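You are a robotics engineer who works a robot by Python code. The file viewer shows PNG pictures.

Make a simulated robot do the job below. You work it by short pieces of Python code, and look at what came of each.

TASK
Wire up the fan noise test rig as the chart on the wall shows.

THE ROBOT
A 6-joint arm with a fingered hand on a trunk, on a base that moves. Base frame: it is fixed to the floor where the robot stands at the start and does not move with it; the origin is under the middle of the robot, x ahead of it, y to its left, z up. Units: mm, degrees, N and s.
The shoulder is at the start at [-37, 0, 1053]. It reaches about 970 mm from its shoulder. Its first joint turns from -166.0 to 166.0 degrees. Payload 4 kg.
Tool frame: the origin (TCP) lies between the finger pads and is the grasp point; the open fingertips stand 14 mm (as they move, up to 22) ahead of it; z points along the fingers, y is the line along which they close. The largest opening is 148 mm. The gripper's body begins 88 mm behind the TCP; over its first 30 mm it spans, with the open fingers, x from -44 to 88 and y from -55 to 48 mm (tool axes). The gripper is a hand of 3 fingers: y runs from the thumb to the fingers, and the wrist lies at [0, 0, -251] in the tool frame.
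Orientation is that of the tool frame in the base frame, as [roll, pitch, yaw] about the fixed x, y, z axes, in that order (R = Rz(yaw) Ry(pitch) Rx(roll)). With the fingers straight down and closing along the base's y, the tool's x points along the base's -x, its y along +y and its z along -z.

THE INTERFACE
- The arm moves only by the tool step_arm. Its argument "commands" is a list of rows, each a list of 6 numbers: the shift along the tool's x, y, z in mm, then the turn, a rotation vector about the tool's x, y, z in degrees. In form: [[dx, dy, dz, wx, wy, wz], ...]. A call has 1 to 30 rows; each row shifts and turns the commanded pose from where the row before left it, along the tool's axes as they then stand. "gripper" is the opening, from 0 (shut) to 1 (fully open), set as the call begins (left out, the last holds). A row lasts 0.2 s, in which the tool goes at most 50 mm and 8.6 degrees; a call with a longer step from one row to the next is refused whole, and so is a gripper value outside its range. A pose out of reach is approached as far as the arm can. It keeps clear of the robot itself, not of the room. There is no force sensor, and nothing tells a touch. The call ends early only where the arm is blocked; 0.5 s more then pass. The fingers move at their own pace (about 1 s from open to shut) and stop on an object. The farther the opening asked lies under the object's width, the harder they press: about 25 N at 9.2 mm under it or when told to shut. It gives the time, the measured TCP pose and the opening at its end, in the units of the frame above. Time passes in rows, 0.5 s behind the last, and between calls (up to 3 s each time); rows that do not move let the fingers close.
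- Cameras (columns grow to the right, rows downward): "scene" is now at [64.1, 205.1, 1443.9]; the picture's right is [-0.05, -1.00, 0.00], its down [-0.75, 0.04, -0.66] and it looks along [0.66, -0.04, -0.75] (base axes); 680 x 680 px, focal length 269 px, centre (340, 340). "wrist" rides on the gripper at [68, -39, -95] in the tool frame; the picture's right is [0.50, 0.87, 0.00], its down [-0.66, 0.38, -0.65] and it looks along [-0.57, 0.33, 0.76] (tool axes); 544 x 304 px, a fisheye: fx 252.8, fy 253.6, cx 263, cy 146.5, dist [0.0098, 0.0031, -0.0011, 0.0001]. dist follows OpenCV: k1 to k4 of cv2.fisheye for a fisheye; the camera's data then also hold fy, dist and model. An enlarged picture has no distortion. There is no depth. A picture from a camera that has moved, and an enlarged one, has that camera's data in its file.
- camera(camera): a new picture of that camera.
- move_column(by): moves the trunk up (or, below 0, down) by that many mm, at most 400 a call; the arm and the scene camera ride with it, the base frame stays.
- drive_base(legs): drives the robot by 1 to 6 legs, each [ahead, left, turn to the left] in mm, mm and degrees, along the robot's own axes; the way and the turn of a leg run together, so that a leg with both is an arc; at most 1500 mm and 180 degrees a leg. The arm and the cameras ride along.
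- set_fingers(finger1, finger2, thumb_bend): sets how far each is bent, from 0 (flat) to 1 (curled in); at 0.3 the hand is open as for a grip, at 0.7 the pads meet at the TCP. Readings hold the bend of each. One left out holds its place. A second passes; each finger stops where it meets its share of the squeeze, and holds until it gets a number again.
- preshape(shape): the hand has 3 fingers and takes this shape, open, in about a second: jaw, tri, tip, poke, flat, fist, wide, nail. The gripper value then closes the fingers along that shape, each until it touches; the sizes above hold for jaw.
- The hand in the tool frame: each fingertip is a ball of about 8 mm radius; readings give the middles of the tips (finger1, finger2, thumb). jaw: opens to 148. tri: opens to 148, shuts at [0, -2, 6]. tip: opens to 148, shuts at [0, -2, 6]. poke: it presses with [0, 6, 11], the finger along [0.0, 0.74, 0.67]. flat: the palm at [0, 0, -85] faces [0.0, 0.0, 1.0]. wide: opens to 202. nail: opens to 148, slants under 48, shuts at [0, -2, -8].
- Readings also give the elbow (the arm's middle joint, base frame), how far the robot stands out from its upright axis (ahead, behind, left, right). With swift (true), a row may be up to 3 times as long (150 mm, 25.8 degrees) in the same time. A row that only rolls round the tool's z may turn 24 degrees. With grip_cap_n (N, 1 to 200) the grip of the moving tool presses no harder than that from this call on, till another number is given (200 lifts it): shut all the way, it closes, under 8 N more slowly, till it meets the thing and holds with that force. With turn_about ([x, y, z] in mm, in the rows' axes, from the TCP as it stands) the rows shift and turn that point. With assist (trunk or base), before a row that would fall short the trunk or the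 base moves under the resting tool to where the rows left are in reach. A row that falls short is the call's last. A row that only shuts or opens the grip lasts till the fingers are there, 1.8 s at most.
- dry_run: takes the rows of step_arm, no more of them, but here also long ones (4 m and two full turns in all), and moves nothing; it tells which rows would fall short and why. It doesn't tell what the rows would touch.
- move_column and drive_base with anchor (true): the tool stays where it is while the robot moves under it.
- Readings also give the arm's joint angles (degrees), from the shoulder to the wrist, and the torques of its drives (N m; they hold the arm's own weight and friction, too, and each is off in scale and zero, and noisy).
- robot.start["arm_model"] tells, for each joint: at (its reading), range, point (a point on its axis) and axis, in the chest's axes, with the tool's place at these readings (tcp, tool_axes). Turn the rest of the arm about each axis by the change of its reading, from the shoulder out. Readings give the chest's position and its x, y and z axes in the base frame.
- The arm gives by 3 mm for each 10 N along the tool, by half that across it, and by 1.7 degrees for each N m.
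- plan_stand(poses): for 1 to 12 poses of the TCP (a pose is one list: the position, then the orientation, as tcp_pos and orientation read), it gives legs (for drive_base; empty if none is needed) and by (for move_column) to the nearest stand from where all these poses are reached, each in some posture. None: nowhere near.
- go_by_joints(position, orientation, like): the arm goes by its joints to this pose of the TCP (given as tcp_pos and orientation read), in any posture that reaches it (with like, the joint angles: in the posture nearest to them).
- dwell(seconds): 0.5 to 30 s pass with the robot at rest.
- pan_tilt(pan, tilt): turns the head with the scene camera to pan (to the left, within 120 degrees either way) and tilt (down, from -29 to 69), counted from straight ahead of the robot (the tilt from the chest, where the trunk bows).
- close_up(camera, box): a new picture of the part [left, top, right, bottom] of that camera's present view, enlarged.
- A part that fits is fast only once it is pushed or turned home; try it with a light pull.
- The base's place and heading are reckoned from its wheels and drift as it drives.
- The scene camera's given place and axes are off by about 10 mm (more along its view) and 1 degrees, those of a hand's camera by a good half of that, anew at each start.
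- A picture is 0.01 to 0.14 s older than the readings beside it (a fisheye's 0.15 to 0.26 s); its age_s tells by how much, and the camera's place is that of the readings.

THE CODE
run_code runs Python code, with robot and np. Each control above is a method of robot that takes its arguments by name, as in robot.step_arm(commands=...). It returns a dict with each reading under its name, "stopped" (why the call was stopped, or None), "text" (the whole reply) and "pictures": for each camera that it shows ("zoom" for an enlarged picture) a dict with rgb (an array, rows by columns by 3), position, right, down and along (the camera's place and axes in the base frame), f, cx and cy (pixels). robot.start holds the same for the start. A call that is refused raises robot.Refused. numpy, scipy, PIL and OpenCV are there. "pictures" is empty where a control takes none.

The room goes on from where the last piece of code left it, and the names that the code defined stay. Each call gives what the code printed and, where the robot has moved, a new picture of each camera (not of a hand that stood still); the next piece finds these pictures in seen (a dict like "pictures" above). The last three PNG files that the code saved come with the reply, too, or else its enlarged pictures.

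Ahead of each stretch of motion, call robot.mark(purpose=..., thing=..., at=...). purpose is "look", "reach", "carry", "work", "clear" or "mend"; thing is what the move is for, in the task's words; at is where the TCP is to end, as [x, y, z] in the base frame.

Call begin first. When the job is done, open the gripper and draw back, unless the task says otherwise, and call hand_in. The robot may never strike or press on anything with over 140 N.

Request:
begin()

```text
The code runs in /workdir/runs/start0.
time: 0.0
tcp_pos: [350.9, -190.4, 1193.4]
orientation: [-180.0, 0.0, -179.9]
width: 147.6
shape: jaw
bend: [0.3, 0.3, 0.3]
fingertips: [[71.6, 41.5, 6.3], [-70.8, 41.0, 6.0], [0.5, -82.8, 6.0]]
joint angles: [31.5, -1.7, 0.0, 84.9, 5.3, 88.0, -121.3]
joint torques: [0.82, -11.33, 0.27, -7.33, -0.02, 0.0, 0.04]
elbow: [51.8, -13.9, 1415.7]
trunk travel left (down, up): [-204.0, 112.0]
robot x, y, heading: [-1.5, -3.4, -0.1]
stands out: [433.0, 308.0, 339.0, 282.0]
chest position: [-65.9, 0.3, 1057.0]
chest axes: [[0.9842, 0.0, -0.1772], [0.0, 1.0, 0.0], [0.1772, 0.0, 0.9842]]
head pan, tilt: [-3.1, 48.5]
at 0 s; pictures: scene, wrist
```

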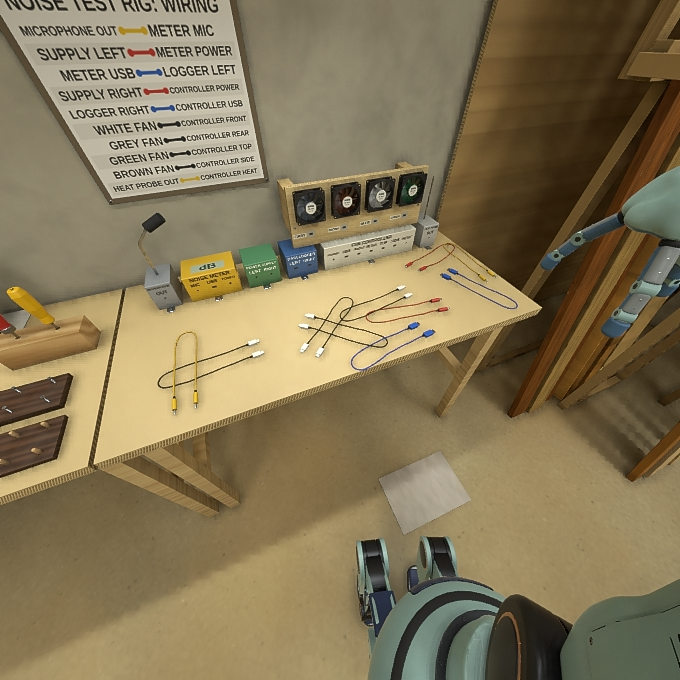

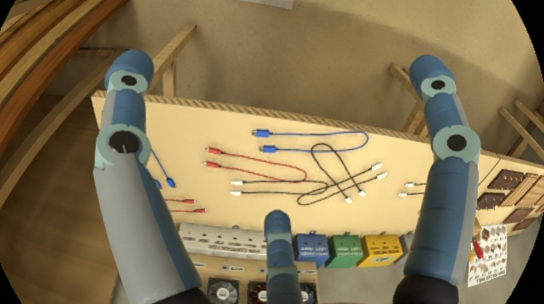

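```python
import json
print({k:(v if k!='pictures' else None) for k,v in robot.start.items()})
from PIL import Image
def cu(cam,box,name):
    r=robot.close_up(camera=cam,box=box)
    p=r['pictures']['zoom']
    Image.fromarray(p['rgb']).save(name)
    print({k:(v if k!='rgb' else v.shape) for k,v in p.items()})
    return p
z1=cu('scene',[0,0,280,280],'a.png')
z2=cu('scene',[130,200,330,400],'b.png')
z3=cu('scene',[280,150,460,330],'c.png')
```

```text
{'stopped': None, 'text': 'time: 0.0\ntcp_pos: [350.9, -190.4, 1193.4]\norientation: [-180.0, 0.0, -179.9]\nwidth: 147.6\nshape: jaw\nbend: [0.3, 0.3, 0.3]\nfingertips: [[71.6, 41.5, 6.3], [-70.8, 41.0, 6.0], [0.5, -82.8, 6.0]]\njoint angles: [31.5, -1.7, 0.0, 84.9, 5.3, 88.0, -121.3]\njoint torques: [0.82, -11.33, 0.27, -7.33, -0.02, 0.0, 0.04]\nelbow: [51.8, -13.9, 1415.7]\ntrunk travel left (down, up): [-204.0, 112.0]\nrobot x, y, heading: [-1.5, -3.4, -0.1]\nstands out: [433.0, 308.0, 339.0, 282.0]\nchest position: [-65.9, 0.3, 1057.0]\nchest axes: [[0.9842, 0.0, -0.1772], [0.0, 1.0, 0.0], [0.1772, 0.0, 0.9842]]\nhead pan, tilt: [-3.1, 48.5]', 'time': 0.0, 'tcp_pos': [350.9, -190.4, 1193.4], 'orientation': [-180.0, 0.0, -179.9], 'width': 147.6, 'shape': 'jaw', 'bend': [0.3, 0.3, 0.3], 'fingertips': [[71.6, 41.5, 6.3], [-70.8, 41.0, 6.0], [0.5, -82.8, 6.0]], 'joint angles': [31.5, -1.7, 0.0, 84.9, 5.3, 88.0, -121.3], 'joint torques': [0.82, -11.33, 0.27, -7.33, -0.02, 0.0, 0.04], 'elbow': [51.8, -13.9, 1415.7], 'trunk travel left (down, up)': [-204.0, 112.0], 'robot x, y, heading': [-1.5, -3.4, -0.1], 'stands out': [433.0, 308.0, 339.0, 282.0], 'chest position': [-65.9, 0.3, 1057.0], 'chest axes': [[0.9842, 0.0, -0.1772], [0.0, 1.0, 0.0], [0.1772, 0.0, 0.9842]], 'head pan, tilt': [-3.1, 48.5], 'pictures': None, 'arm_model':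 {'at': [31.47, -1.66, 0.0, 84.91, 5.31, 88.01, -121.26], 'range': [[-164.0, 164.0], [-84.0, 118.0], [0.0, 0.0], [2.0, 147.0], [-164.0, 164.0], [-115.0, 115.0], [-172.0, 172.0]], 'point': [[30.0, 0.0, -167.5], [30.0, 0.0, 0.0], [27.2, 1.7, 112.3], [53.2, -14.2, 375.3], [143.0, -69.2, 426.1], [342.1, -191.0, 453.7], [354.5, -191.1, 384.8]], 'axis': [[0.0, 0.0, -1.0], [0.5221, 0.8529, 0.0], [0.0, 0.0, 0.0], [0.5221, 0.8529, 0.0], [0.847, -0.5185, 0.1176], [0.5106, 0.8549, 0.0918], [0.1774, -0.0003, -0.9841]], 'slides': [False, False, False, False, False, False, False], 'tcp': [386.6, -191.1, 207.0], 'tool_axes': [[-0.9841, -0.0003, -0.1774], [-0.0002, 1.0, -0.0003], [0.1774, -0.0003, -0.9841]]}}
{'position': array([  64.1,  205.1, 1443.9]), 'right': array([-0.0549, -0.9985,  0.    ]), 'down': array([-0.7482,  0.0411, -0.6622]), 'along': array([ 0.6612, -0.0364, -0.7494]), 'f': 652.4, 'cx': 825.7, 'cy': 825.7, 'age_s': 0.031, 'rgb': (680, 680, 3)}
{'position': array([  64.1,  205.1, 1443.9]), 'right': array([-0.0549, -0.9985,  0.    ]), 'down': array([-0.7482,  0.0411, -0.6622]), 'along': array([ 0.6612, -0.0364, -0.7494]), 'f': 913.3, 'cx': 714.0, 'cy': 476.0, 'age_s': 0.031, 'rgb': (680, 680, 3)}
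{'position': array([  64.1,  205.1, 1443.9]), 'right': array([-0.0549, -0.9985,  0.    ]), 'down': array([-0.7482,  0.0411, -0.6622]), 'along': array([ 0.6612, -0.0364, -0.7494]), 'f': 1014.8, 'cx': 226.7, 'cy': 717.8, 'age_s': 0.031, 'rgb': (680, 680, 3)}
at 0 s; pictures: a.png, b.png, c.png
```

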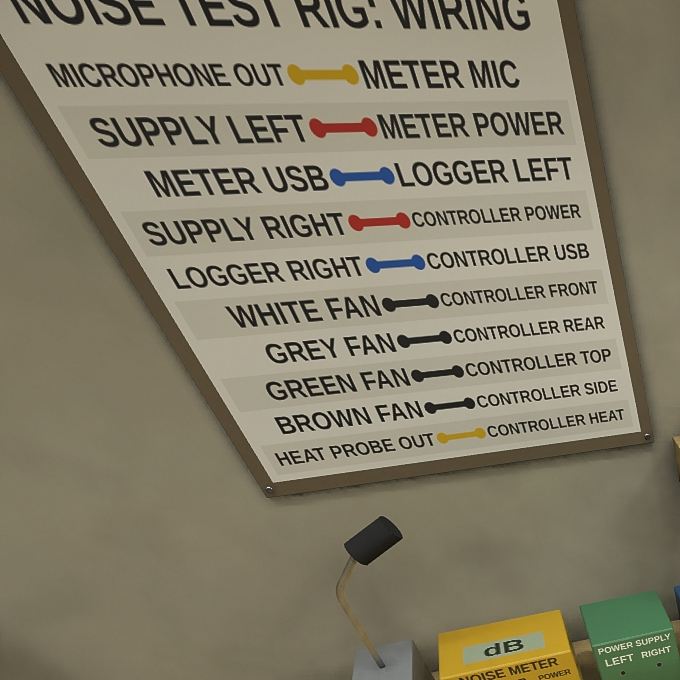

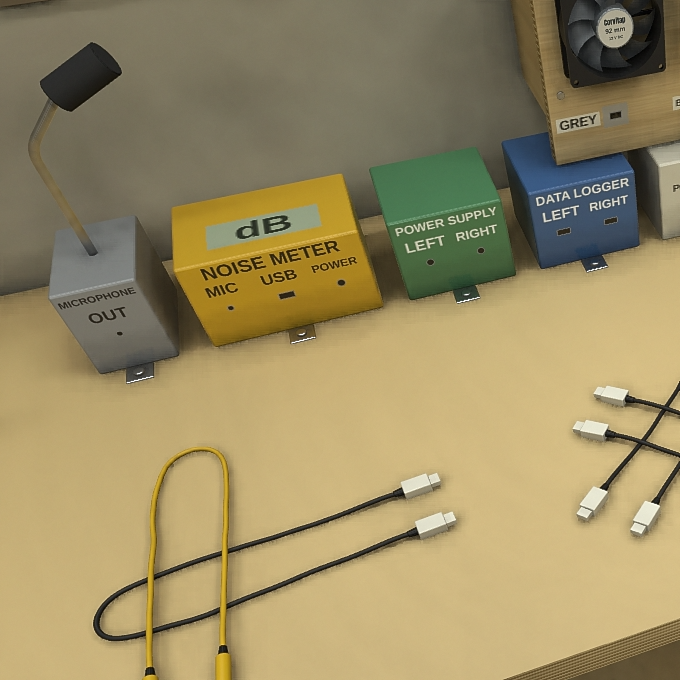

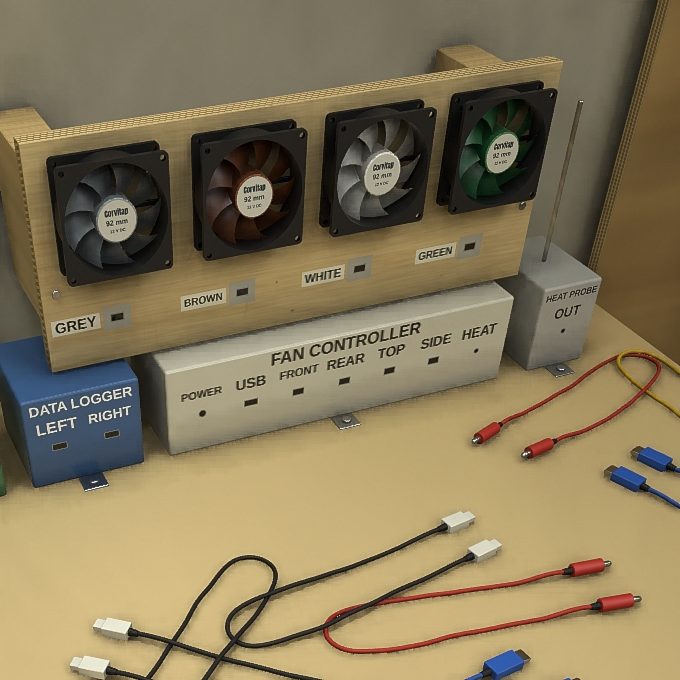

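```python
z4=cu('scene',[280,260,400,380],'a.png')
z5=cu('scene',[390,225,530,365],'b.png')
z6=cu('scene',[150,310,280,440],'c.png')
```

```text
{'position': array([  64.1,  205.1, 1443.9]), 'right': array([-0.0549, -0.9985,  0.    ]), 'down': array([-0.7482,  0.0411, -0.6622]), 'along': array([ 0.6612, -0.0364, -0.7494]), 'f': 1522.2, 'cx': 340.0, 'cy': 453.3, 'age_s': 0.031, 'rgb': (680, 680, 3)}
{'position': array([  64.1,  205.1, 1443.9]), 'right': array([-0.0549, -0.9985,  0.    ]), 'down': array([-0.7482,  0.0411, -0.6622]), 'along': array([ 0.6612, -0.0364, -0.7494]), 'f': 1304.7, 'cx': -242.9, 'cy': 558.6, 'age_s': 0.031, 'rgb': (680, 680, 3)}
{'position': array([  64.1,  205.1, 1443.9]), 'right': array([-0.0549, -0.9985,  0.    ]), 'down': array([-0.7482,  0.0411, -0.6622]), 'along': array([ 0.6612, -0.0364, -0.7494]), 'f': 1405.1, 'cx': 993.8, 'cy': 156.9, 'age_s': 0.031, 'rgb': (680, 680, 3)}
at 0 s; pictures: a.png, b.png, c.png
```

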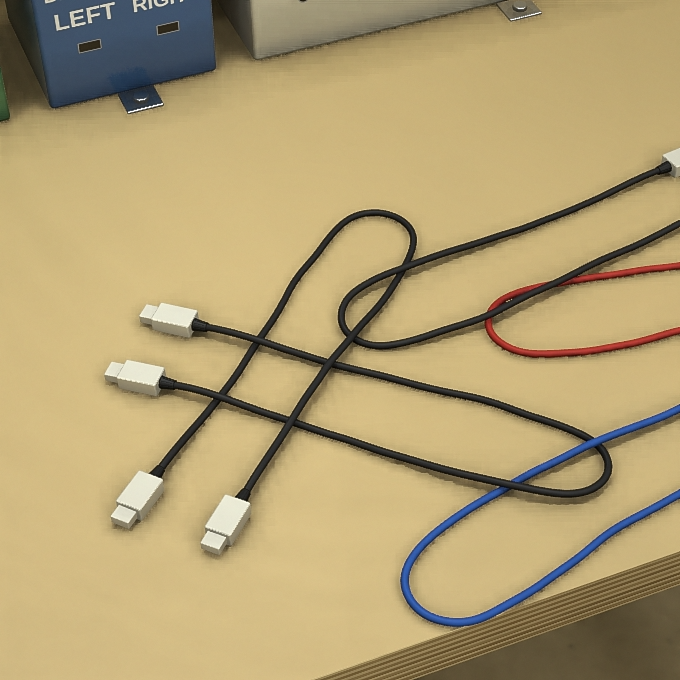

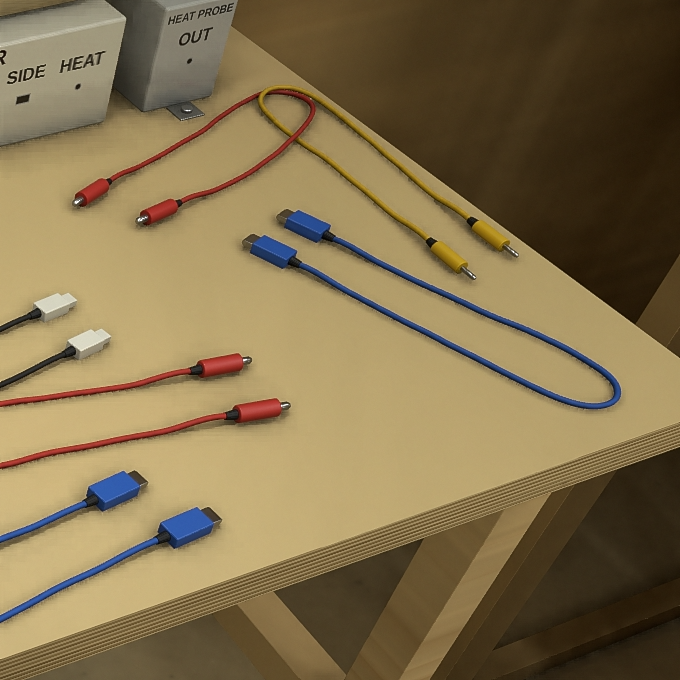

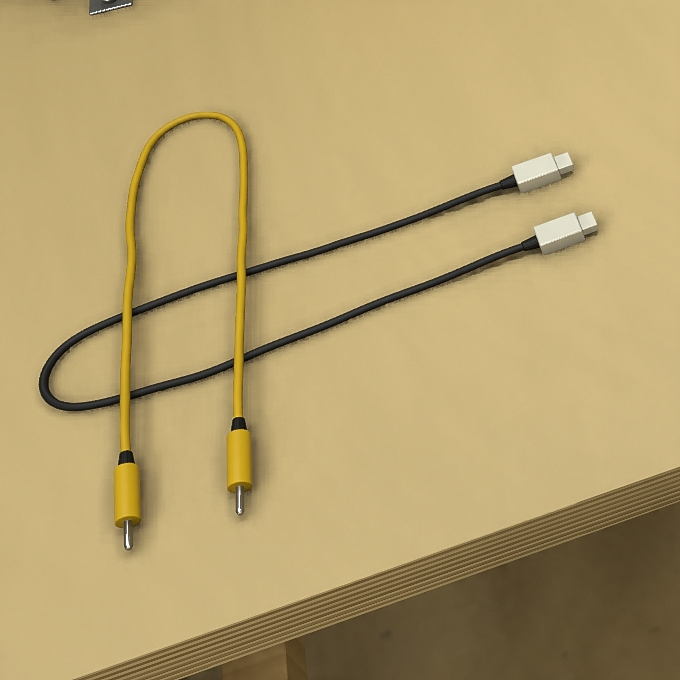

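```python
import cv2, pickle
from scipy.spatial.transform import Rotation as Rot
np.set_printoptions(precision=2,suppress=True,linewidth=150)
print({k:(v if k!='rgb' else v.shape) for k,v in robot.start['pictures']['wrist'].items()})
print({k:(v if k!='rgb' else v.shape) for k,v in robot.start['pictures']['scene'].items()})
w1=cu('wrist',[190,110,400,270],'a.png')
w2=cu('wrist',[300,110,470,280],'b.png')
w3=cu('wrist',[130,130,260,260],'c.png')
```

```text
{'position': array([ 282.4, -232.4, 1288.9]), 'right': array([-0.5 ,  0.87, -0.  ]), 'down': array([0.65, 0.38, 0.65]), 'along': array([ 0.57,  0.33, -0.76]), 'f': 252.8, 'cx': 263.0, 'cy': 146.5, 'fy': 253.6, 'dist': array([ 0.01,  0.  , -0.  ,  0.  ]), 'model': 'fisheye', 'age_s': 0.213, 'rgb': (304, 544, 3)}
{'position': array([  64.1,  205.1, 1443.9]), 'right': array([-0.05, -1.  ,  0.  ]), 'down': array([-0.75,  0.04, -0.66]), 'along': array([ 0.66, -0.04, -0.75]), 'f': 268.6, 'cx': 340.0, 'cy': 340.0, 'age_s': 0.031, 'rgb': (680, 680, 3)}
{'position': array([ 282.4, -232.4, 1288.9]), 'right': array([-0.5 ,  0.87, -0.  ]), 'down': array([0.65, 0.38, 0.65]), 'along': array([ 0.57,  0.33, -0.76]), 'f': 554.7, 'cx': 178.8, 'cy': 152.3, 'age_s': 0.213, 'rgb': (544, 544, 3)}
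{'position': array([ 282.4, -232.4, 1288.9]), 'right': array([-0.5 ,  0.87, -0.  ]), 'down': array([0.65, 0.38, 0.65]), 'along': array([ 0.57,  0.33, -0.76]), 'f': 512.9, 'cx': -76.2, 'cy': 120.4, 'age_s': 0.213, 'rgb': (544, 544, 3)}
{'position': array([ 282.4, -232.4, 1288.9]), 'right': array([-0.5 ,  0.87, -0.  ]), 'down': array([0.65, 0.38, 0.65]), 'along': array([ 0.57,  0.33, -0.76]), 'f': 886.7, 'cx': 554.1, 'cy': 68.0, 'age_s': 0.213, 'rgb': (544, 544, 3)}
at 0 s; pictures: a.png, b.png, c.png
```

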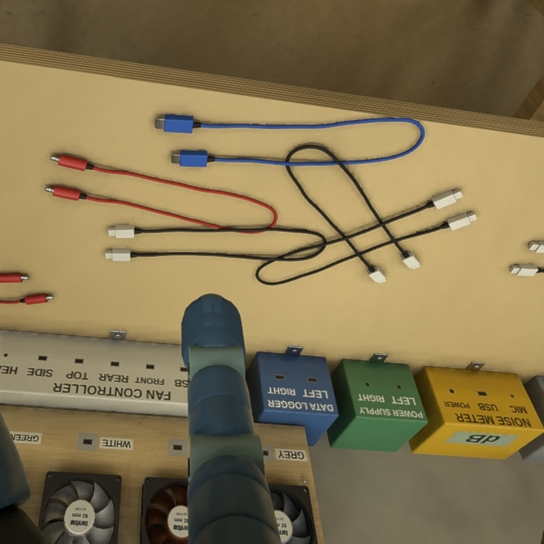

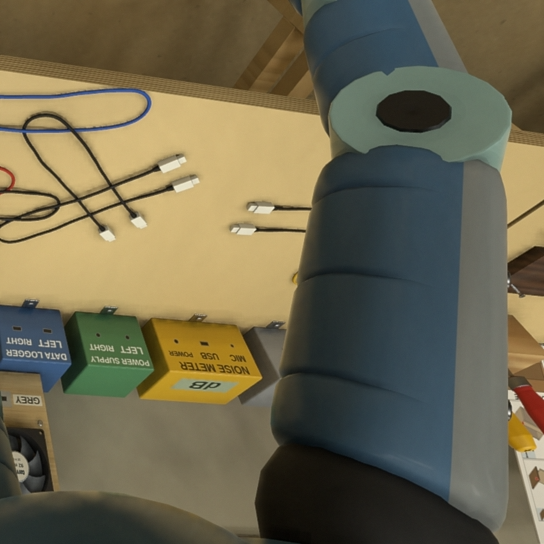

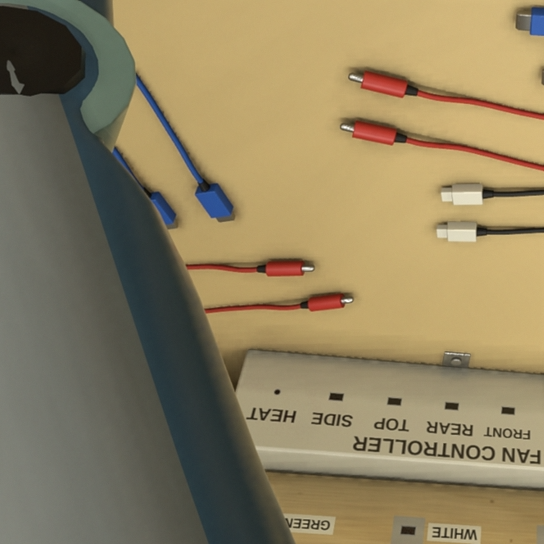

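```python
def ray(p,u,v):
    if p.get('model')=='fisheye':
        K=np.array([[p['f'],0,p['cx']],[0,p['fy'],p['cy']],[0,0,1.]])
        xy=cv2.fisheye.undistortPoints(np.array([[[u,v]]],float),K,np.array(p['dist'],float))[0,0]
    else:
        xy=((u-p['cx'])/p['f'],(v-p['cy'])/p['f'])
    d=xy[0]*np.array(p['right'])+xy[1]*np.array(p['down'])+np.array(p['along'])
    return np.array(p['position'],float),d/np.linalg.norm(d)
def tri(rays):
    A=np.zeros((3,3));b=np.zeros(3)
    for o,d in rays:
        M=np.eye(3)-np.outer(d,d);A+=M;b+=M@o
    x=np.linalg.solve(A,b)
    return x,[float(np.linalg.norm((np.eye(3)-np.outer(d,d))@(x-o))) for o,d in rays]
def onz(p,u,v,z):
    o,d=ray(p,u,v);return o+d*(z-o[2])/d[2]
def proj(p,X):
    q=np.array(X,float)-p['position']
    x,y,z=q@p['right'],q@p['down'],q@p['along']
    if p.get('model')=='fisheye':
        r=np.hypot(x,y);th=np.arctan2(r,z);k=p['dist']
        td=th*(1+k[0]*th**2+k[1]*th**4+k[2]*th**6+k[3]*th**8)
        return np.array([p['cx']+p['f']*td*x/max(r,1e-9),p['cy']+p['fy']*td*y/max(r,1e-9)])
    return np.array([p['cx']+p['f']*x/z,p['cy']+p['f']*y/z])
pairs={
'blue1':((z5,112,490),(w1,190,158)),
'blue2':((z5,185,527),(w1,177,124)),
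'red1':((z5,222,365),(w1,66,192)),
'red2':((z5,260,410),(w1,72,162)),
'wh1':((z5,52,306),(w1,121,255)),
'wh2':((z5,86,344),(w1,123,232)),
'wh3':((z4,176,320),(w1,375,274)),
'wh4':((z4,142,378),(w1,411,261)),
'wh5':((z4,140,494),(w1,459,221)),
'wh6':((z4,228,519),(w1,445,200)),
'red3':((z5,94,192),(w3,325,302)),
'red4':((z5,159,212),(w3,285,268)),
'logL':((z2,564,232),(w1,314,380)),
'logR':((z2,611,221),(w1,280,377)),
'supL':((z2,431,262),(w1,400,387)),
'supR':((z2,480,251),(w1,367,384)),
'metP':((z2,341,283),(w1,452,391)),
'metU':((z2,287,295),(w1,482,394)),
'metM':((z2,231,308),(w1,513,396)),
'heat':((z3,476,351),(w3,277,392)),
'side':((z3,433,361),(w3,336,397)),
'top':((z3,389,371),(w3,394,402)),
'rear':((z3,344,381),(w3,451,406)),
'front':((z3,298,391),(w3,508,411)),
'white':((z3,359,269),(w1,88,442)),
'brown':((z3,242,292),(w1,177,447)),
}
for k,v in pairs.items():
    print(k,*tri([ray(*a) for a in v]))
```

```text
blue1 [597.86 -39.62 878.6 ] [6.327060854726874, 6.3270608547267795]
blue2 [563.7  -73.88 882.1 ] [5.327656869756356, 5.327656869756302]
red1 [ 693.09 -131.09  890.65] [6.936758397716316, 6.936758397716359]
red2 [ 649.72 -142.26  891.56] [6.029858661877885, 6.029858661877774]
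wh1 [762.93 -35.11 886.48] [8.250368048131076, 8.250368048131051]
wh2 [725.82 -50.61 884.69] [7.037912256561821, 7.037912256561701]
wh3 [653.81 258.94 874.63] [9.339046705180984, 9.339046705180941]
wh4 [610.67 275.55 876.4 ] [8.622170248172, 8.622170248171928]
wh5 [534.97 274.08 872.88] [9.160326158188273, 9.160326158188171]
wh6 [517.04 231.7  874.52] [8.13864958295302, 8.138649582953096]
red3 [890.43 -91.59 890.35] [8.812065103230804, 8.812065103230806]
red4 [ 862.46 -133.25  890.8 ] [8.283227951731721, 8.283227951731797]
logL [847.05 310.54 915.1 ] [11.410587227283193, 11.410587227282681]
logR [864.85 264.44 914.61] [11.310303490849726, 11.310303490850117]
supL [805.68 435.52 912.7 ] [12.235926798654686, 12.235926798654614]
supR [825.8  391.72 910.11] [11.815515720108216, 11.815515720108454]
metP [780.95 516.43 909.45] [12.496505103640121, 12.496505103640065]
metU [765.61 562.76 909.11] [12.515847406262015, 12.515847406262024]
metM [747.38 608.31 909.41] [13.188883370927948, 13.18888337092788]
heat [981.64 -92.46 923.26] [9.56599861276512, 9.565998612765517]
side [967.82 -47.21 921.65] [9.562626733899352, 9.562626733899233]
top [953.9   -1.76 920.23] [9.641069013241498, 9.641069013241161]
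rear [940.02  43.77 918.47] [10.17388226193527, 10.173882261935134]
front [924.32  89.67 918.22] [10.52351342799368, 10.523513427993686]
white [ 977.37   33.71 1008.75] [10.762026740504194, 10.762026740504385]
brown [ 943.8   143.3  1005.32] [11.553677377017593, 11.553677377017452]
at 0 s; pictures: none, as the robot has not moved
```

```python
from scipy.optimize import least_squares
def corr(p,c):
    # c: 6 vector: shift (mm) and rotation (deg) in camera axes
    R=np.array([p['right'],p['down'],p['along']],float).T
    U,_,Vt=np.linalg.svd(R);R=U@Vt
    R2=R@Rot.from_rotvec(np.radians(c[3:6])).as_matrix()
    q=dict(p);q['position']=np.array(p['position'])+R@c[:3];q['right'],q['down'],q['along']=R2.T
    return q
names=list(pairs)
X0=np.array([tri([ray(*a) for a in pairs[k]])[0] for k in names])
plugs=[k for k in names if k[:2] in('bl','re','wh') and k[-1].isdigit()]
socks=['logL','logR','supL','supR','metP','metU','metM','heat','side','top','rear','front']
def res(x):
    cs,cw=x[:6],x[6:12];zp,zs,zf=x[12:15];X=x[15:].reshape(-1,3);r=[]
    for k,Xi in zip(names,X):
        a,b=pairs[k]
        r+=list((proj(corr(a[0],cs),Xi)-a[1:])/2);r+=list((proj(corr(b[0],cw),Xi)-b[1:])/1.2)
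        if k in plugs:r.append((Xi[2]-zp)/2)
        elif k in socks:r.append((Xi[2]-zs)/1)
        else:r.append((Xi[2]-zf)/1)
    r+=list(cs/[6,6,10,.6,.6,.6]);r+=list(cw/[3,3,5,.4,.4,.4])
    return np.array(r)
s=least_squares(res,np.r_[np.zeros(12),880,915,1005,X0.ravel()])
print(s.x[:15],np.sqrt(np.mean(s.fun**2)))
cs0,cw0=s.x[:6],s.x[6:12]
X=s.x[15:].reshape(-1,3)
S=np.array([X[names.index(k)] for k in socks])
d=np.linalg.svd(S[:,:2]-S[:,:2].mean(0))[2][0]; d*=np.sign(d[1]); ang=np.degrees(np.arctan2(-d[0],d[1]));print('ang',ang)
Rb=Rot.from_euler('z',ang,degrees=True).as_matrix()
for k,Xi in zip(names,X):print(k,Xi,Rb.T@Xi)
zt=s.x[12]-7
sc=corr(robot.start['pictures']['scene'],cs0)
for nm,uv in dict(fl=(94,465),fr=(541,309),br=(441,244),bl=(124,289)).items():print(nm,Rb.T@onz(sc,*uv,zt))
for nm,uv in dict(legL=(215,517),legL2=(238,505),legR=(441,417),paper=(425,490),wheelL=(370,541),wheelR=(437,538),post=(513,417),post2=(632,478)).items():print(nm,Rb.T@onz(sc,*uv,0))
```

```text
[ -0.3    6.03   7.87  -0.51  -0.54  -0.37  -0.43   1.39  -2.29  -0.14   0.1    0.57 866.58 899.92 990.94] 0.3350138144895196
ang 19.817647701928742
blue1 [604.04 -32.58 864.55] [ 557.22 -235.44  864.55]
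blue2 [570.7  -67.49 865.99] [ 514.02 -256.97  865.99]
red1 [ 709.46 -127.16  867.73] [ 624.33 -360.15  867.73]
red2 [ 664.98 -138.68  868.31] [ 578.58 -355.91  868.31]
wh1 [777.82 -28.22 866.88] [ 722.18 -290.25  866.88]
wh2 [738.61 -44.04 866.2 ] [ 679.93 -291.85  866.2 ]
wh3 [656.81 268.61 865.48] [708.98  30.02 865.48]
wh4 [613.15 285.25 867.08] [673.54  60.48 867.08]
wh5 [535.35 282.78 866.26] [599.52  84.53 866.26]
wh6 [517.59 240.42 867.05] [568.44  50.7  867.05]
red3 [913.61 -86.58 866.85] [ 830.14 -391.19  866.85]
red4 [ 885.68 -129.76  866.62] [ 789.24 -422.34  866.62]
logL [859.76 324.09 900.16] [918.72  13.42 900.16]
logR [877.42 276.72 899.97] [919.28 -37.14 899.97]
supL [815.17 449.91 900.12] [919.43 146.9  900.12]
supR [833.14 403.51 899.66] [920.6   97.15 899.66]
metP [787.21 529.64 899.81] [920.15 231.39 899.81]
metU [771.41 576.4  899.85] [921.14 280.73 899.85]
metM [753.29 622.99 899.96] [919.89 330.7  899.96]
heat [1009.37  -87.82  899.93] [ 919.82 -424.83  899.93]
side [992.81 -41.03 899.91] [ 920.1  -375.19  899.91]
top [976.43   5.74 899.9 ] [ 920.55 -325.63  899.9 ]
rear [959.36  52.14 899.79] [ 920.22 -276.2   899.79]
front [942.68  99.33 899.93] [ 920.53 -226.15  899.93]
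white [1000.41   41.64  991.07] [ 955.28 -300.    991.07]
brown [960.64 153.03 990.81] [ 955.63 -181.71  990.81]
fl [472.95 570.   859.58]
fr [ 470.59 -648.6   859.58]
br [ 916.19 -597.22  859.58]
bl [1085.93  575.11  859.58]
legL [522.57 622.83   0.  ]
legL2 [530.73 520.01   0.  ]
legR [ 531.98 -606.88    0.  ]
paper [ 254.86 -312.8     0.  ]
wheelL [179.55  16.38   0.  ]
wheelR [  79.17 -255.14    0.  ]
post [ 377.09 -982.6    -0.  ]
post2 [  -84.73 -1275.33     0.  ]
at 0 s; pictures: none, as the robot has not moved
```

```python
def topview(pics,cs,z,n0,n1,s0,s1,res_,Rb_=None,t=np.zeros(3)):
    Rb_=Rb if Rb_ is None else Rb_
    ss=np.arange(s1,s0,-res_);nn=np.arange(n1,n0,-res_)
    Sg,Ng=np.meshgrid(ss,nn);P=np.stack([Ng,Sg,np.full_like(Sg,z)],-1)@Rb_.T+t
    out=np.zeros(Sg.shape+(3,),np.uint8)
    for p in pics:
        p=corr(p,cs);q=P-p['position'];zz=q@p['along']
        u=p['cx']+p['f']*(q@p['right'])/zz;v=p['cy']+p['f']*(q@p['down'])/zz
        h,w=p['rgb'].shape[:2];m=(u>1)&(u<w-2)&(v>1)&(v<h-2)&(zz>0)
        im=cv2.remap(p['rgb'],(u-.5).astype('f4'),(v-.5).astype('f4'),cv2.INTER_LINEAR);out[m]=im[m]
    return out
tv=topview([robot.start['pictures']['scene'],z2,z3,z5,z6,z4],cs0,865,450,1000,-680,600,0.8)
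for s_ in range(-600,601,100):
    x=int((600-s_)/.8);cv2.line(tv,(x,0),(x,12),(0,0,0),1);cv2.putText(tv,str(s_),(x+2,24),0,.45,(255,0,255),1)
for n_ in range(500,1000,100):
    y=int((1000-n_)/.8);cv2.line(tv,(0,y),(12,y),(0,0,0),1);cv2.putText(tv,str(n_),(14,y+4),0,.45,(255,0,255),1)
Image.fromarray(tv).save('a.png')
def onn(p,u,v,n):
    o,d=ray(p,u,v);o=Rb.T@o;d=Rb.T@d;return o+d*(n-o[0])/d[0]
c3=corr(z3,cs0);c2=corr(z2,cs0)
for n in (955,930):
  print(n,[onn(c3,u,v,n) for u,v in [(331,237),(423,217),(338,123),(437,107)]])
print('panel',[onn(c3,u,v,955) for u,v in [(51,371),(518,274),(563,62),(18,143)]])
print('fansock',[onn(c3,u,v,955) for u,v in [(117,317),(242,292),(359,269),(469,246)]])
print('ctrl',[onn(c3,u,v,920) for u,v in [(171,454),(499,376),(515,295),(160,367),(202,413),(251,402),(563,331)]])
print('mic',[onn(c2,u,v,920) for u,v in [(119,333),(103,373),(178,355),(150,283),(50,296),(220,345),(382,306),(357,232),(174,266)]])
```

```text
955 [array([ 955.  , -268.12, 1025.98]), array([ 955.  , -362.55, 1028.26]), array([ 955.  , -266.78, 1119.99]), array([ 955.  , -361.21, 1120.11])]
930 [array([ 930.  , -254.8 , 1038.35]), array([ 930.  , -346.37, 1040.56]), array([ 930.  , -253.5 , 1129.51]), array([ 930.  , -345.07, 1129.63])]
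panel [array([955.  ,   3.31, 954.04]), array([ 955.  , -484.47,  952.44]), array([ 955.  , -483.37, 1140.05]), array([ 955.  ,    3.08, 1141.61])]
fansock [array([955.  , -61.82, 991.47]), array([ 955.  , -181.13,  991.39]), array([ 955.  , -300.23,  990.93]), array([ 955.  , -419.17,  991.84])]
ctrl [array([920.  , -93.48, 863.9 ]), array([ 920.  , -460.69,  863.42]), array([ 920.  , -458.51,  951.57]), array([920.  , -87.4 , 956.46]), array([ 920.  , -126.31,  900.58]), array([ 920.  , -176.52,  900.27]), array([ 920.  , -529.93,  899.28])]
mic [array([920.  , 425.31, 901.13]), array([920.  , 455.99, 863.51]), array([920.  , 391.51, 863.58]), array([920.  , 381.15, 943.32]), array([920.  , 456.12, 951.56]), array([920.  , 354.37, 863.53]), array([920.  , 203.12, 863.84]), array([920.  , 202.48, 948.92]), array([920.  , 356.9 , 954.46])]
at 0 s; pictures: a.png
```

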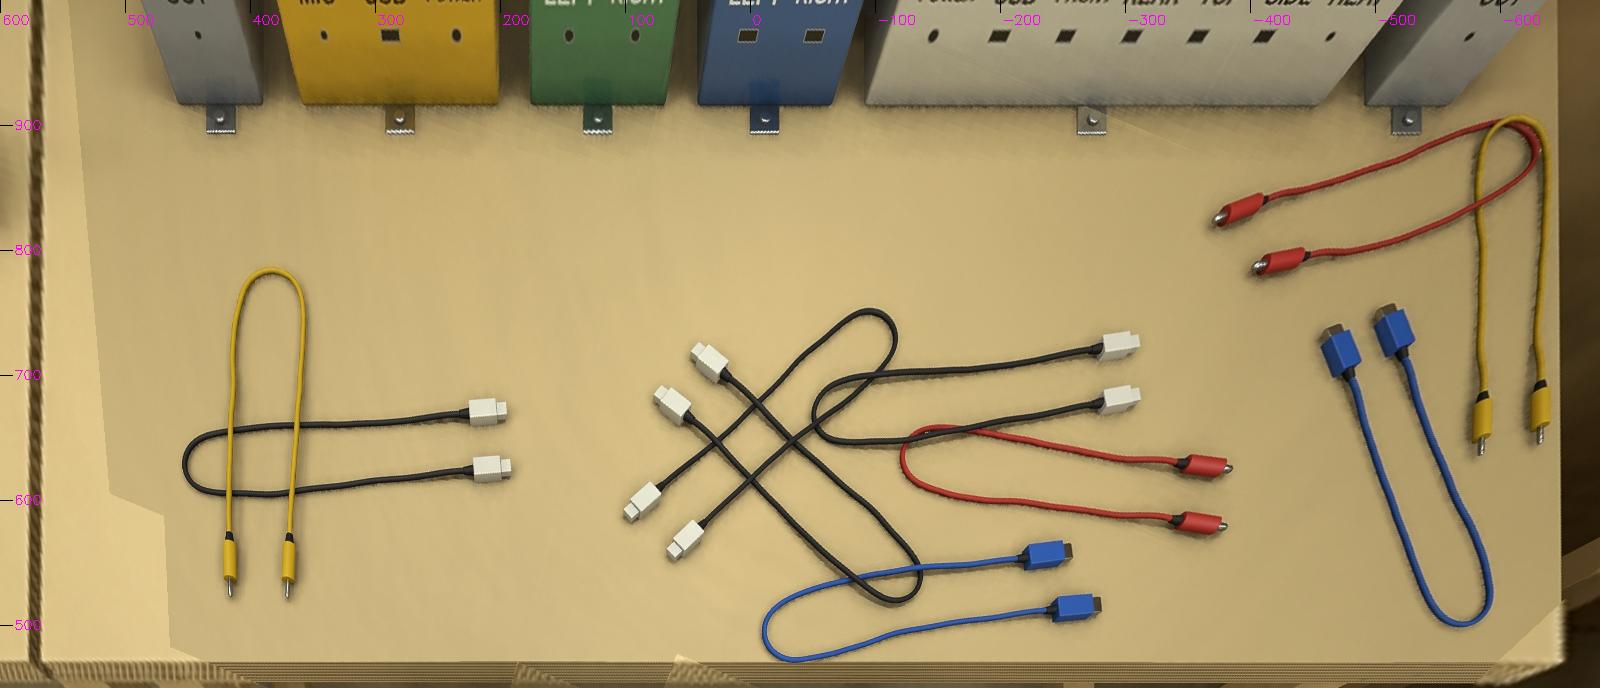

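```python
def show(r,keys=('time','tcp_pos','orientation','width','bend','fingertips','joint angles','stopped')):
    print({k:r.get(k) for k in keys})
robot.mark(purpose='look',thing='the pinch for the plugs',at=[351,-190,1193])
r=robot.pan_tilt(pan=-40,tilt=35);print(r['text']);print({k:(v if k!='rgb' else v.shape) for k,v in r['pictures']['scene'].items()})
pan1=r['pictures']['scene']
r=robot.preshape(shape='nail');show(r)
r=robot.step_arm(commands=[[0]*6],gripper=0.2);show(r)
R1=r
```

```text
time: 1.4
tcp_pos: [350.9, -190.4, 1193.4]
orientation: [-180.0, 0.0, -179.9]
width: 147.6
shape: jaw
bend: [0.3, 0.3, 0.3]
fingertips: [[71.6, 41.5, 6.3], [-70.8, 41.0, 6.0], [0.5, -82.8, 6.0]]
joint angles: [31.5, -1.7, 0.0, 84.9, 5.3, 88.0, -121.3]
joint torques: [0.8, -11.34, 0.27, -7.36, 0.0, -0.01, 0.05]
elbow: [51.8, -13.9, 1415.7]
trunk travel left (down, up): [-204.0, 112.0]
robot x, y, heading: [-1.5, -3.4, -0.1]
stands out: [433.0, 308.0, 366.0, 282.0]
chest position: [-65.8, 0.3, 1057.0]
chest axes: [[0.9842, 0.0, -0.1772], [0.0, 1.0, 0.0], [0.1772, 0.0, 0.9842]]
head pan, tilt: [-39.9, 35.0]
Traceback (most recent call last):
  File "code7", line 5, in <module>
    r=robot.pan_tilt(pan=-40,tilt=35);print(r['text']);print({k:(v if k!='rgb' else v.shape) for k,v in r['pictures']['scene'].items()})
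                                                                                                        ~~~~~~~~~~~~~^^^^^^^^^
KeyError: 'scene'
at 1 s; pictures: scene, wrist
```

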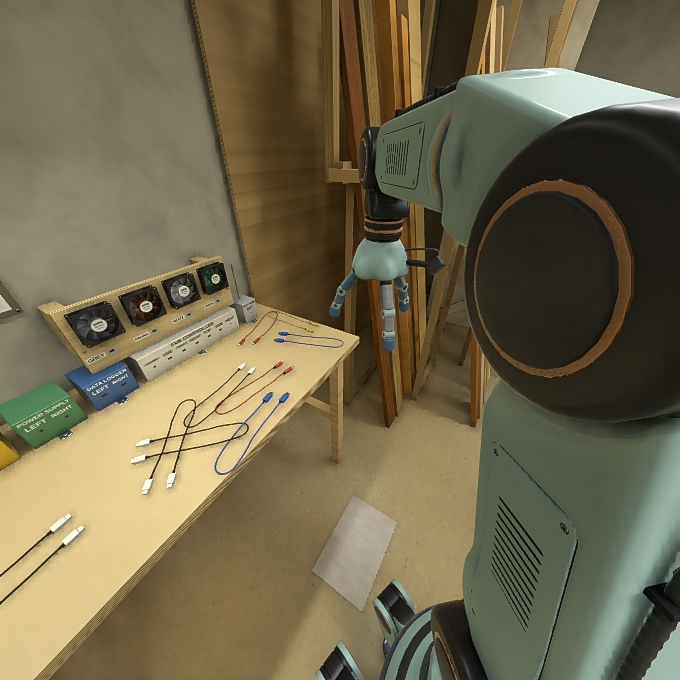

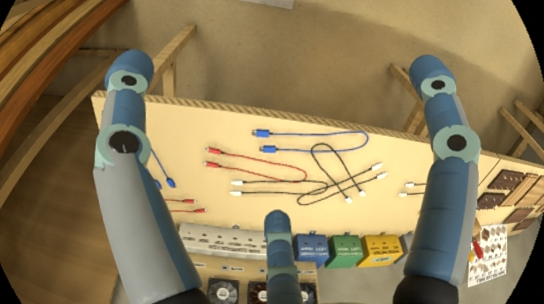

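```python
pan1=seen['scene']
print({k:(v if k!='rgb' else v.shape) for k,v in pan1.items()})
h0=cu('scene',[310,200,470,360],'a.png')
r=robot.preshape(shape='nail');show(r)
r=robot.step_arm(commands=[[0]*6],gripper=0.2);show(r);print(r['pictures'].keys())
h1=cu('scene',[310,200,470,360],'b.png')
h2=cu('wrist',[140,10,400,270],'c.png')
```

```text
{'position': array([  52.9,  145.5, 1466.3]), 'right': array([-0.64, -0.77,  0.  ]), 'down': array([-0.44,  0.37, -0.82]), 'along': array([ 0.63, -0.53, -0.57]), 'f': 268.6, 'cx': 340.0, 'cy': 340.0, 'age_s': 0.028, 'rgb': (680, 680, 3)}
{'position': array([  52.9,  145.5, 1466.3]), 'right': array([-0.64, -0.77,  0.  ]), 'down': array([-0.44,  0.37, -0.82]), 'along': array([ 0.63, -0.53, -0.57]), 'f': 1141.6, 'cx': 127.5, 'cy': 595.0, 'age_s': 0.028, 'rgb': (680, 680, 3)}
{'time': 2.3, 'tcp_pos': [350.9, -190.4, 1193.4], 'orientation': [-180.0, 0.0, -179.9], 'width': 147.6, 'bend': [0.3, 0.3, 0.3], 'fingertips': [[71.6, 41.5, 6.3], [-70.8, 41.0, 6.0], [0.5, -82.8, 6.0]], 'joint angles': [31.5, -1.7, 0.0, 84.9, 5.3, 88.0, -121.3], 'stopped': None}
{'time': 5.0, 'tcp_pos': [350.9, -190.4, 1193.4], 'orientation': [-180.0, 0.0, -179.9], 'width': 29.3, 'bend': [0.67, 0.67, 0.55], 'fingertips': [[19.0, 10.2, -7.5], [-19.6, 11.0, -8.5], [0.5, -22.4, -8.4]], 'joint angles': [31.5, -1.7, 0.0, 84.9, 5.3, 88.0, -121.3], 'stopped': None}
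dict_keys([])
{'position': array([  52.9,  145.5, 1466.3]), 'right': array([-0.64, -0.77,  0.  ]), 'down': array([-0.44,  0.37, -0.82]), 'along': array([ 0.63, -0.53, -0.57]), 'f': 1141.6, 'cx': 127.5, 'cy': 595.0, 'age_s': 0.028, 'rgb': (680, 680, 3)}
{'position': array([ 282.4, -232.5, 1288.9]), 'right': array([-0.5 ,  0.87, -0.  ]), 'down': array([0.65, 0.38, 0.65]), 'along': array([ 0.57,  0.33, -0.76]), 'f': 430.9, 'cx': 253.9, 'cy': 288.4, 'age_s': 0.211, 'rgb': (544, 544, 3)}
at 5 s; pictures: scene, wrist, a.png, b.png, c.png
```

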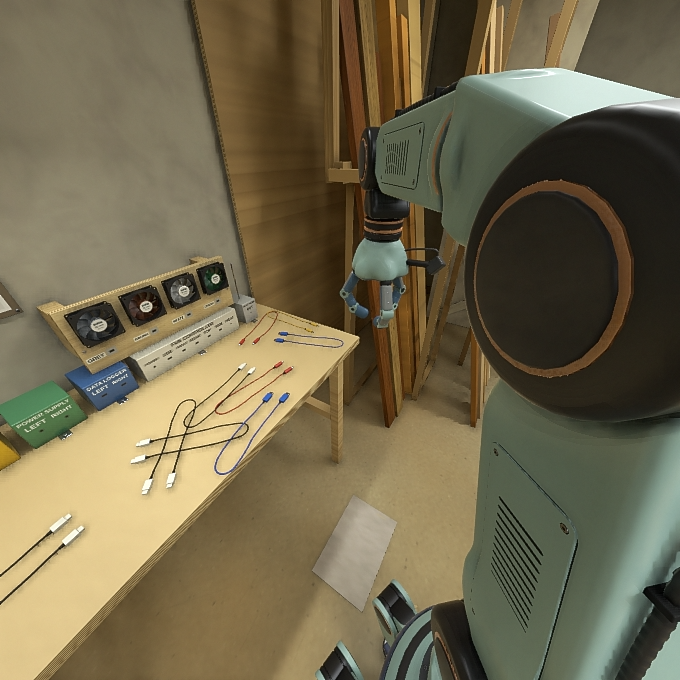

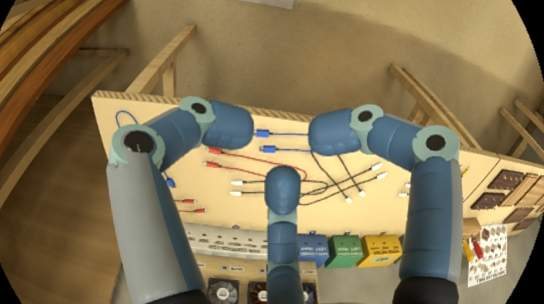

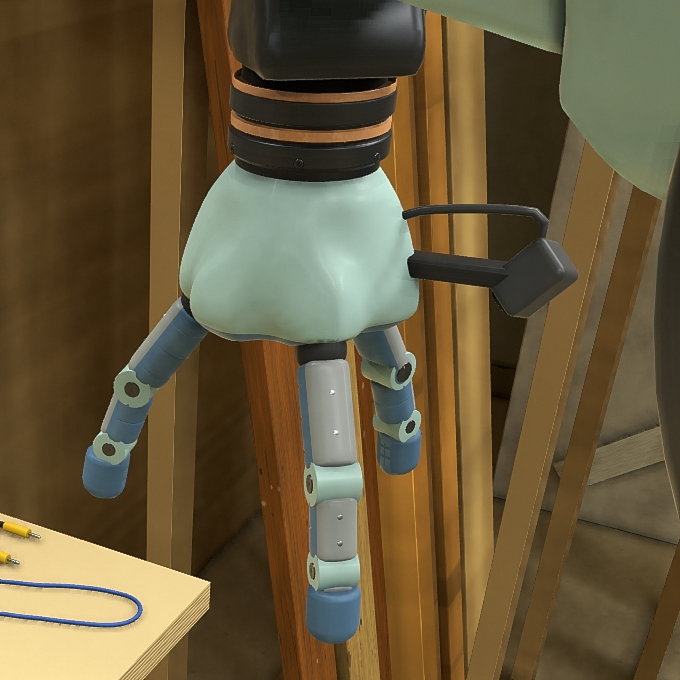

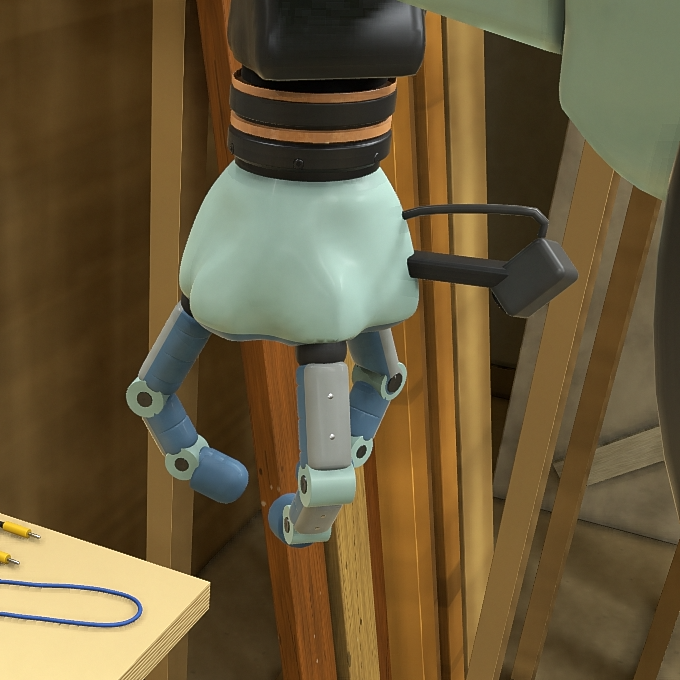

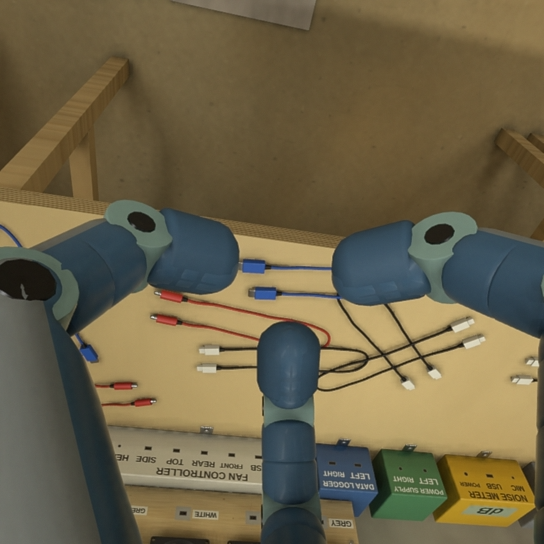

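```python
wn=seen['wrist']; Rn=dict(r)
r=robot.set_fingers(finger1=0.58,finger2=1.0,thumb_bend=0.58);show(r)
h3=cu('scene',[310,200,470,360],'b.png')
h4=cu('wrist',[140,10,400,270],'c.png')
```

```text
{'time': 6.3, 'tcp_pos': [350.9, -190.4, 1193.4], 'orientation': [-180.0, 0.0, -179.9], 'width': 30.1, 'bend': [0.59, 0.91, 0.58], 'fingertips': [[25.6, 14.6, 3.6], [9.0, -5.6, -32.5], [0.0, -22.0, -2.7]], 'joint angles': [31.5, -1.7, 0.0, 84.9, 5.3, 88.0, -121.3], 'stopped': None}
{'position': array([  52.9,  145.5, 1466.3]), 'right': array([-0.64, -0.77,  0.  ]), 'down': array([-0.44,  0.37, -0.82]), 'along': array([ 0.63, -0.53, -0.57]), 'f': 1141.6, 'cx': 127.5, 'cy': 595.0, 'age_s': 0.025, 'rgb': (680, 680, 3)}
{'position': array([ 282.4, -232.4, 1288.9]), 'right': array([-0.5 ,  0.87, -0.  ]), 'down': array([0.65, 0.38, 0.65]), 'along': array([ 0.57,  0.33, -0.76]), 'f': 430.9, 'cx': 253.9, 'cy': 288.4, 'age_s': 0.241, 'rgb': (544, 544, 3)}
at 6 s; pictures: scene, wrist, b.png, c.png
```

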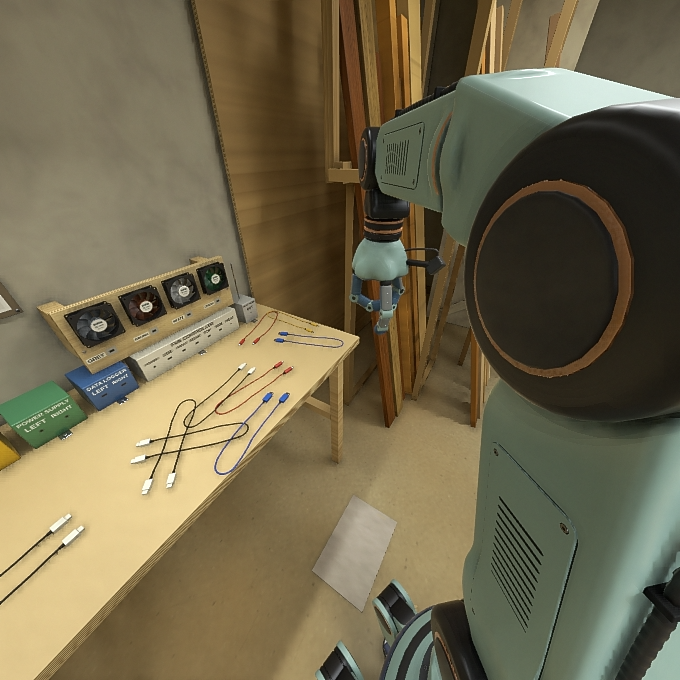

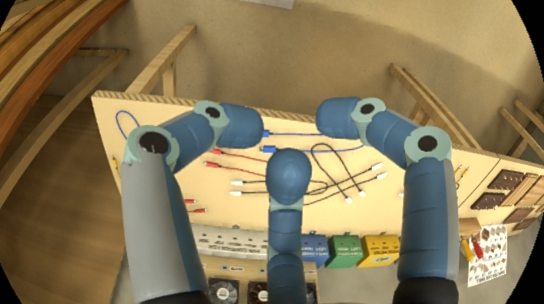

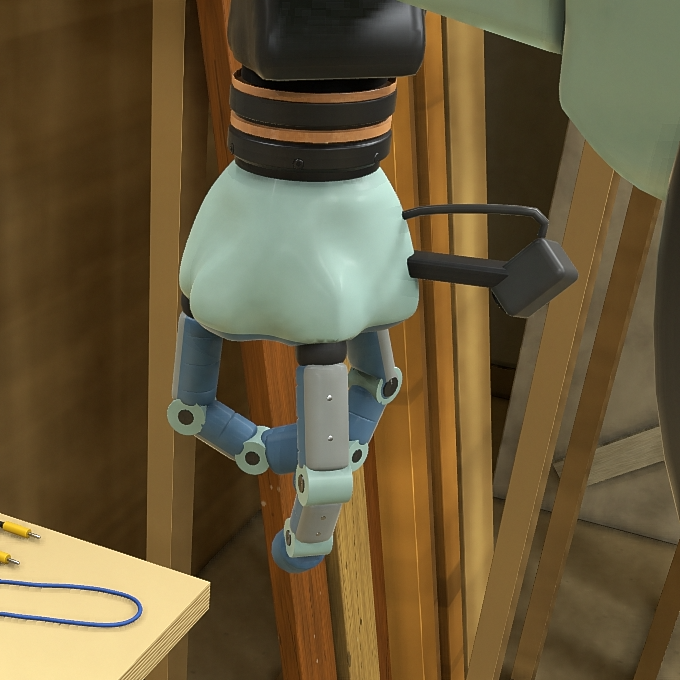

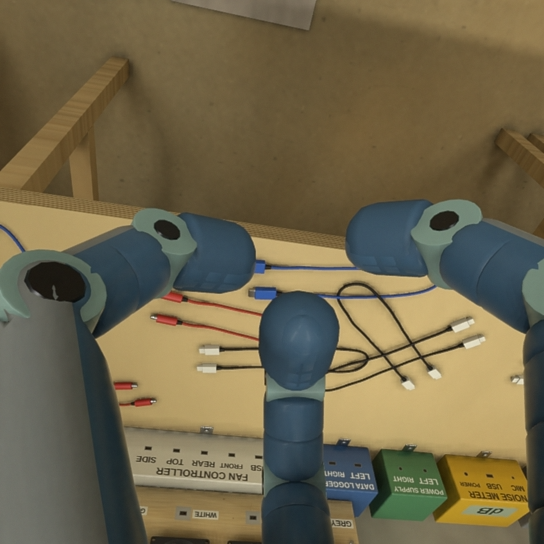

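```python
r=robot.camera(camera='wrist');print(r['text']);print(r.keys())
```

```text
taken
dict_keys(['stopped', 'text', 'taken', 'pictures'])
at 6 s; pictures: none, as the robot has not moved
```

```python
r=robot.dwell(seconds=0.5);show(r)
h3=cu('scene',[310,200,470,360],'b.png')
h4=cu('wrist',[140,10,400,270],'c.png')
```

```text
{'time': 6.8, 'tcp_pos': [350.9, -190.4, 1193.4], 'orientation': [-180.0, 0.0, -179.9], 'width': 32.7, 'bend': [0.57, 0.99, 0.58], 'fingertips': [[27.9, 16.2, 5.5], [16.8, -9.5, -43.7], [-0.1, -22.2, -1.9]], 'joint angles': [31.5, -1.7, 0.0, 84.9, 5.3, 88.0, -121.3], 'stopped': None}
{'position': array([  52.9,  145.5, 1466.3]), 'right': array([-0.64, -0.77,  0.  ]), 'down': array([-0.44,  0.37, -0.82]), 'along': array([ 0.63, -0.53, -0.57]), 'f': 1141.6, 'cx': 127.5, 'cy': 595.0, 'age_s': 0.035, 'rgb': (680, 680, 3)}
{'position': array([ 282.4, -232.5, 1288.9]), 'right': array([-0.5 ,  0.87, -0.  ]), 'down': array([0.65, 0.38, 0.65]), 'along': array([ 0.57,  0.33, -0.76]), 'f': 430.9, 'cx': 253.9, 'cy': 288.4, 'age_s': 0.218, 'rgb': (544, 544, 3)}
at 7 s; pictures: scene, wrist, b.png, c.png
```

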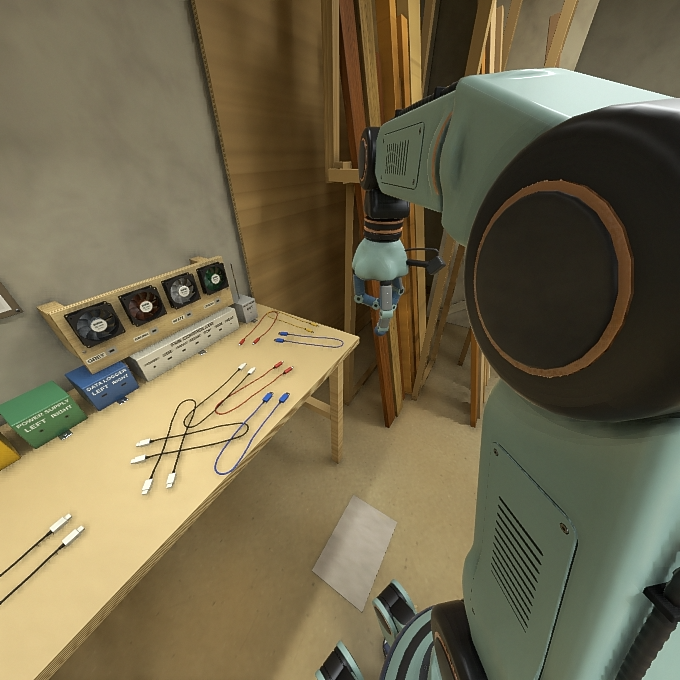

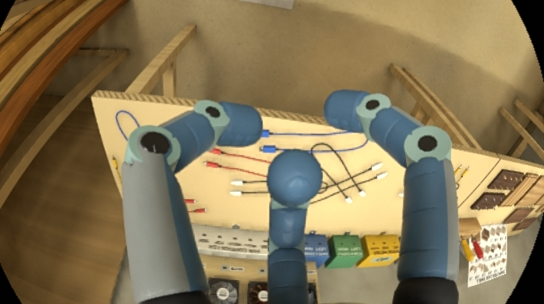

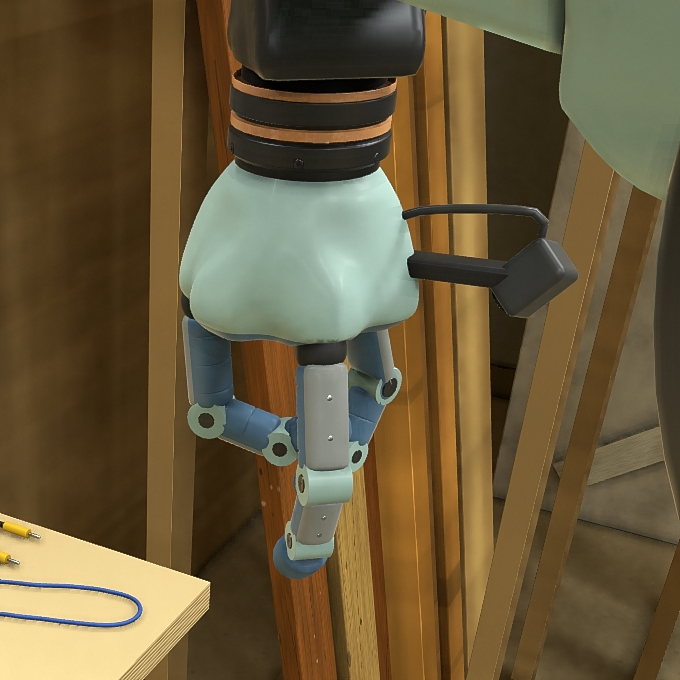

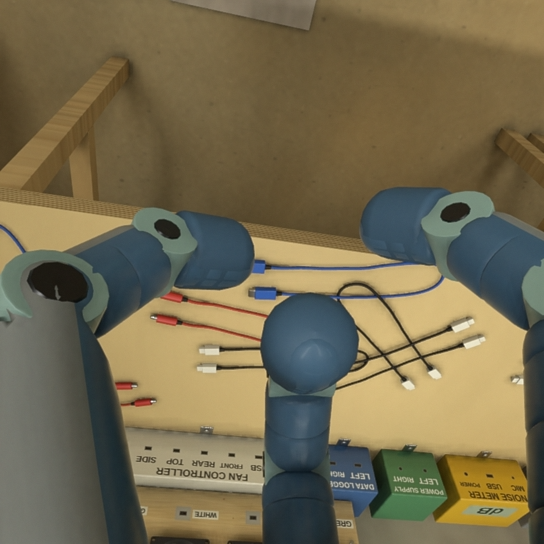

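```python
hcurl=h3
r=robot.set_fingers(finger1=0.61,thumb_bend=0.61);show(r)
h3=cu('scene',[310,200,470,360],'b.png')
h4=cu('wrist',[140,10,400,270],'c.png')
```

```text
{'time': 7.7, 'tcp_pos': [350.9, -190.4, 1193.4], 'orientation': [-180.0, 0.0, -179.9], 'width': 21.7, 'bend': [0.61, 1.0, 0.62], 'fingertips': [[22.0, 12.2, 5.9], [18.7, -9.7, -44.8], [0.0, -16.0, -2.0]], 'joint angles': [31.5, -1.7, 0.0, 84.9, 5.3, 88.0, -121.3], 'stopped': None}
{'position': array([  52.9,  145.5, 1466.3]), 'right': array([-0.64, -0.77,  0.  ]), 'down': array([-0.44,  0.37, -0.82]), 'along': array([ 0.63, -0.53, -0.57]), 'f': 1141.6, 'cx': 127.5, 'cy': 595.0, 'age_s': 0.042, 'rgb': (680, 680, 3)}
{'position': array([ 282.4, -232.5, 1288.9]), 'right': array([-0.5 ,  0.87, -0.  ]), 'down': array([0.65, 0.38, 0.65]), 'along': array([ 0.57,  0.33, -0.76]), 'f': 430.9, 'cx': 253.9, 'cy': 288.4, 'age_s': 0.225, 'rgb': (544, 544, 3)}
at 8 s; pictures: scene, wrist, b.png, c.png
```

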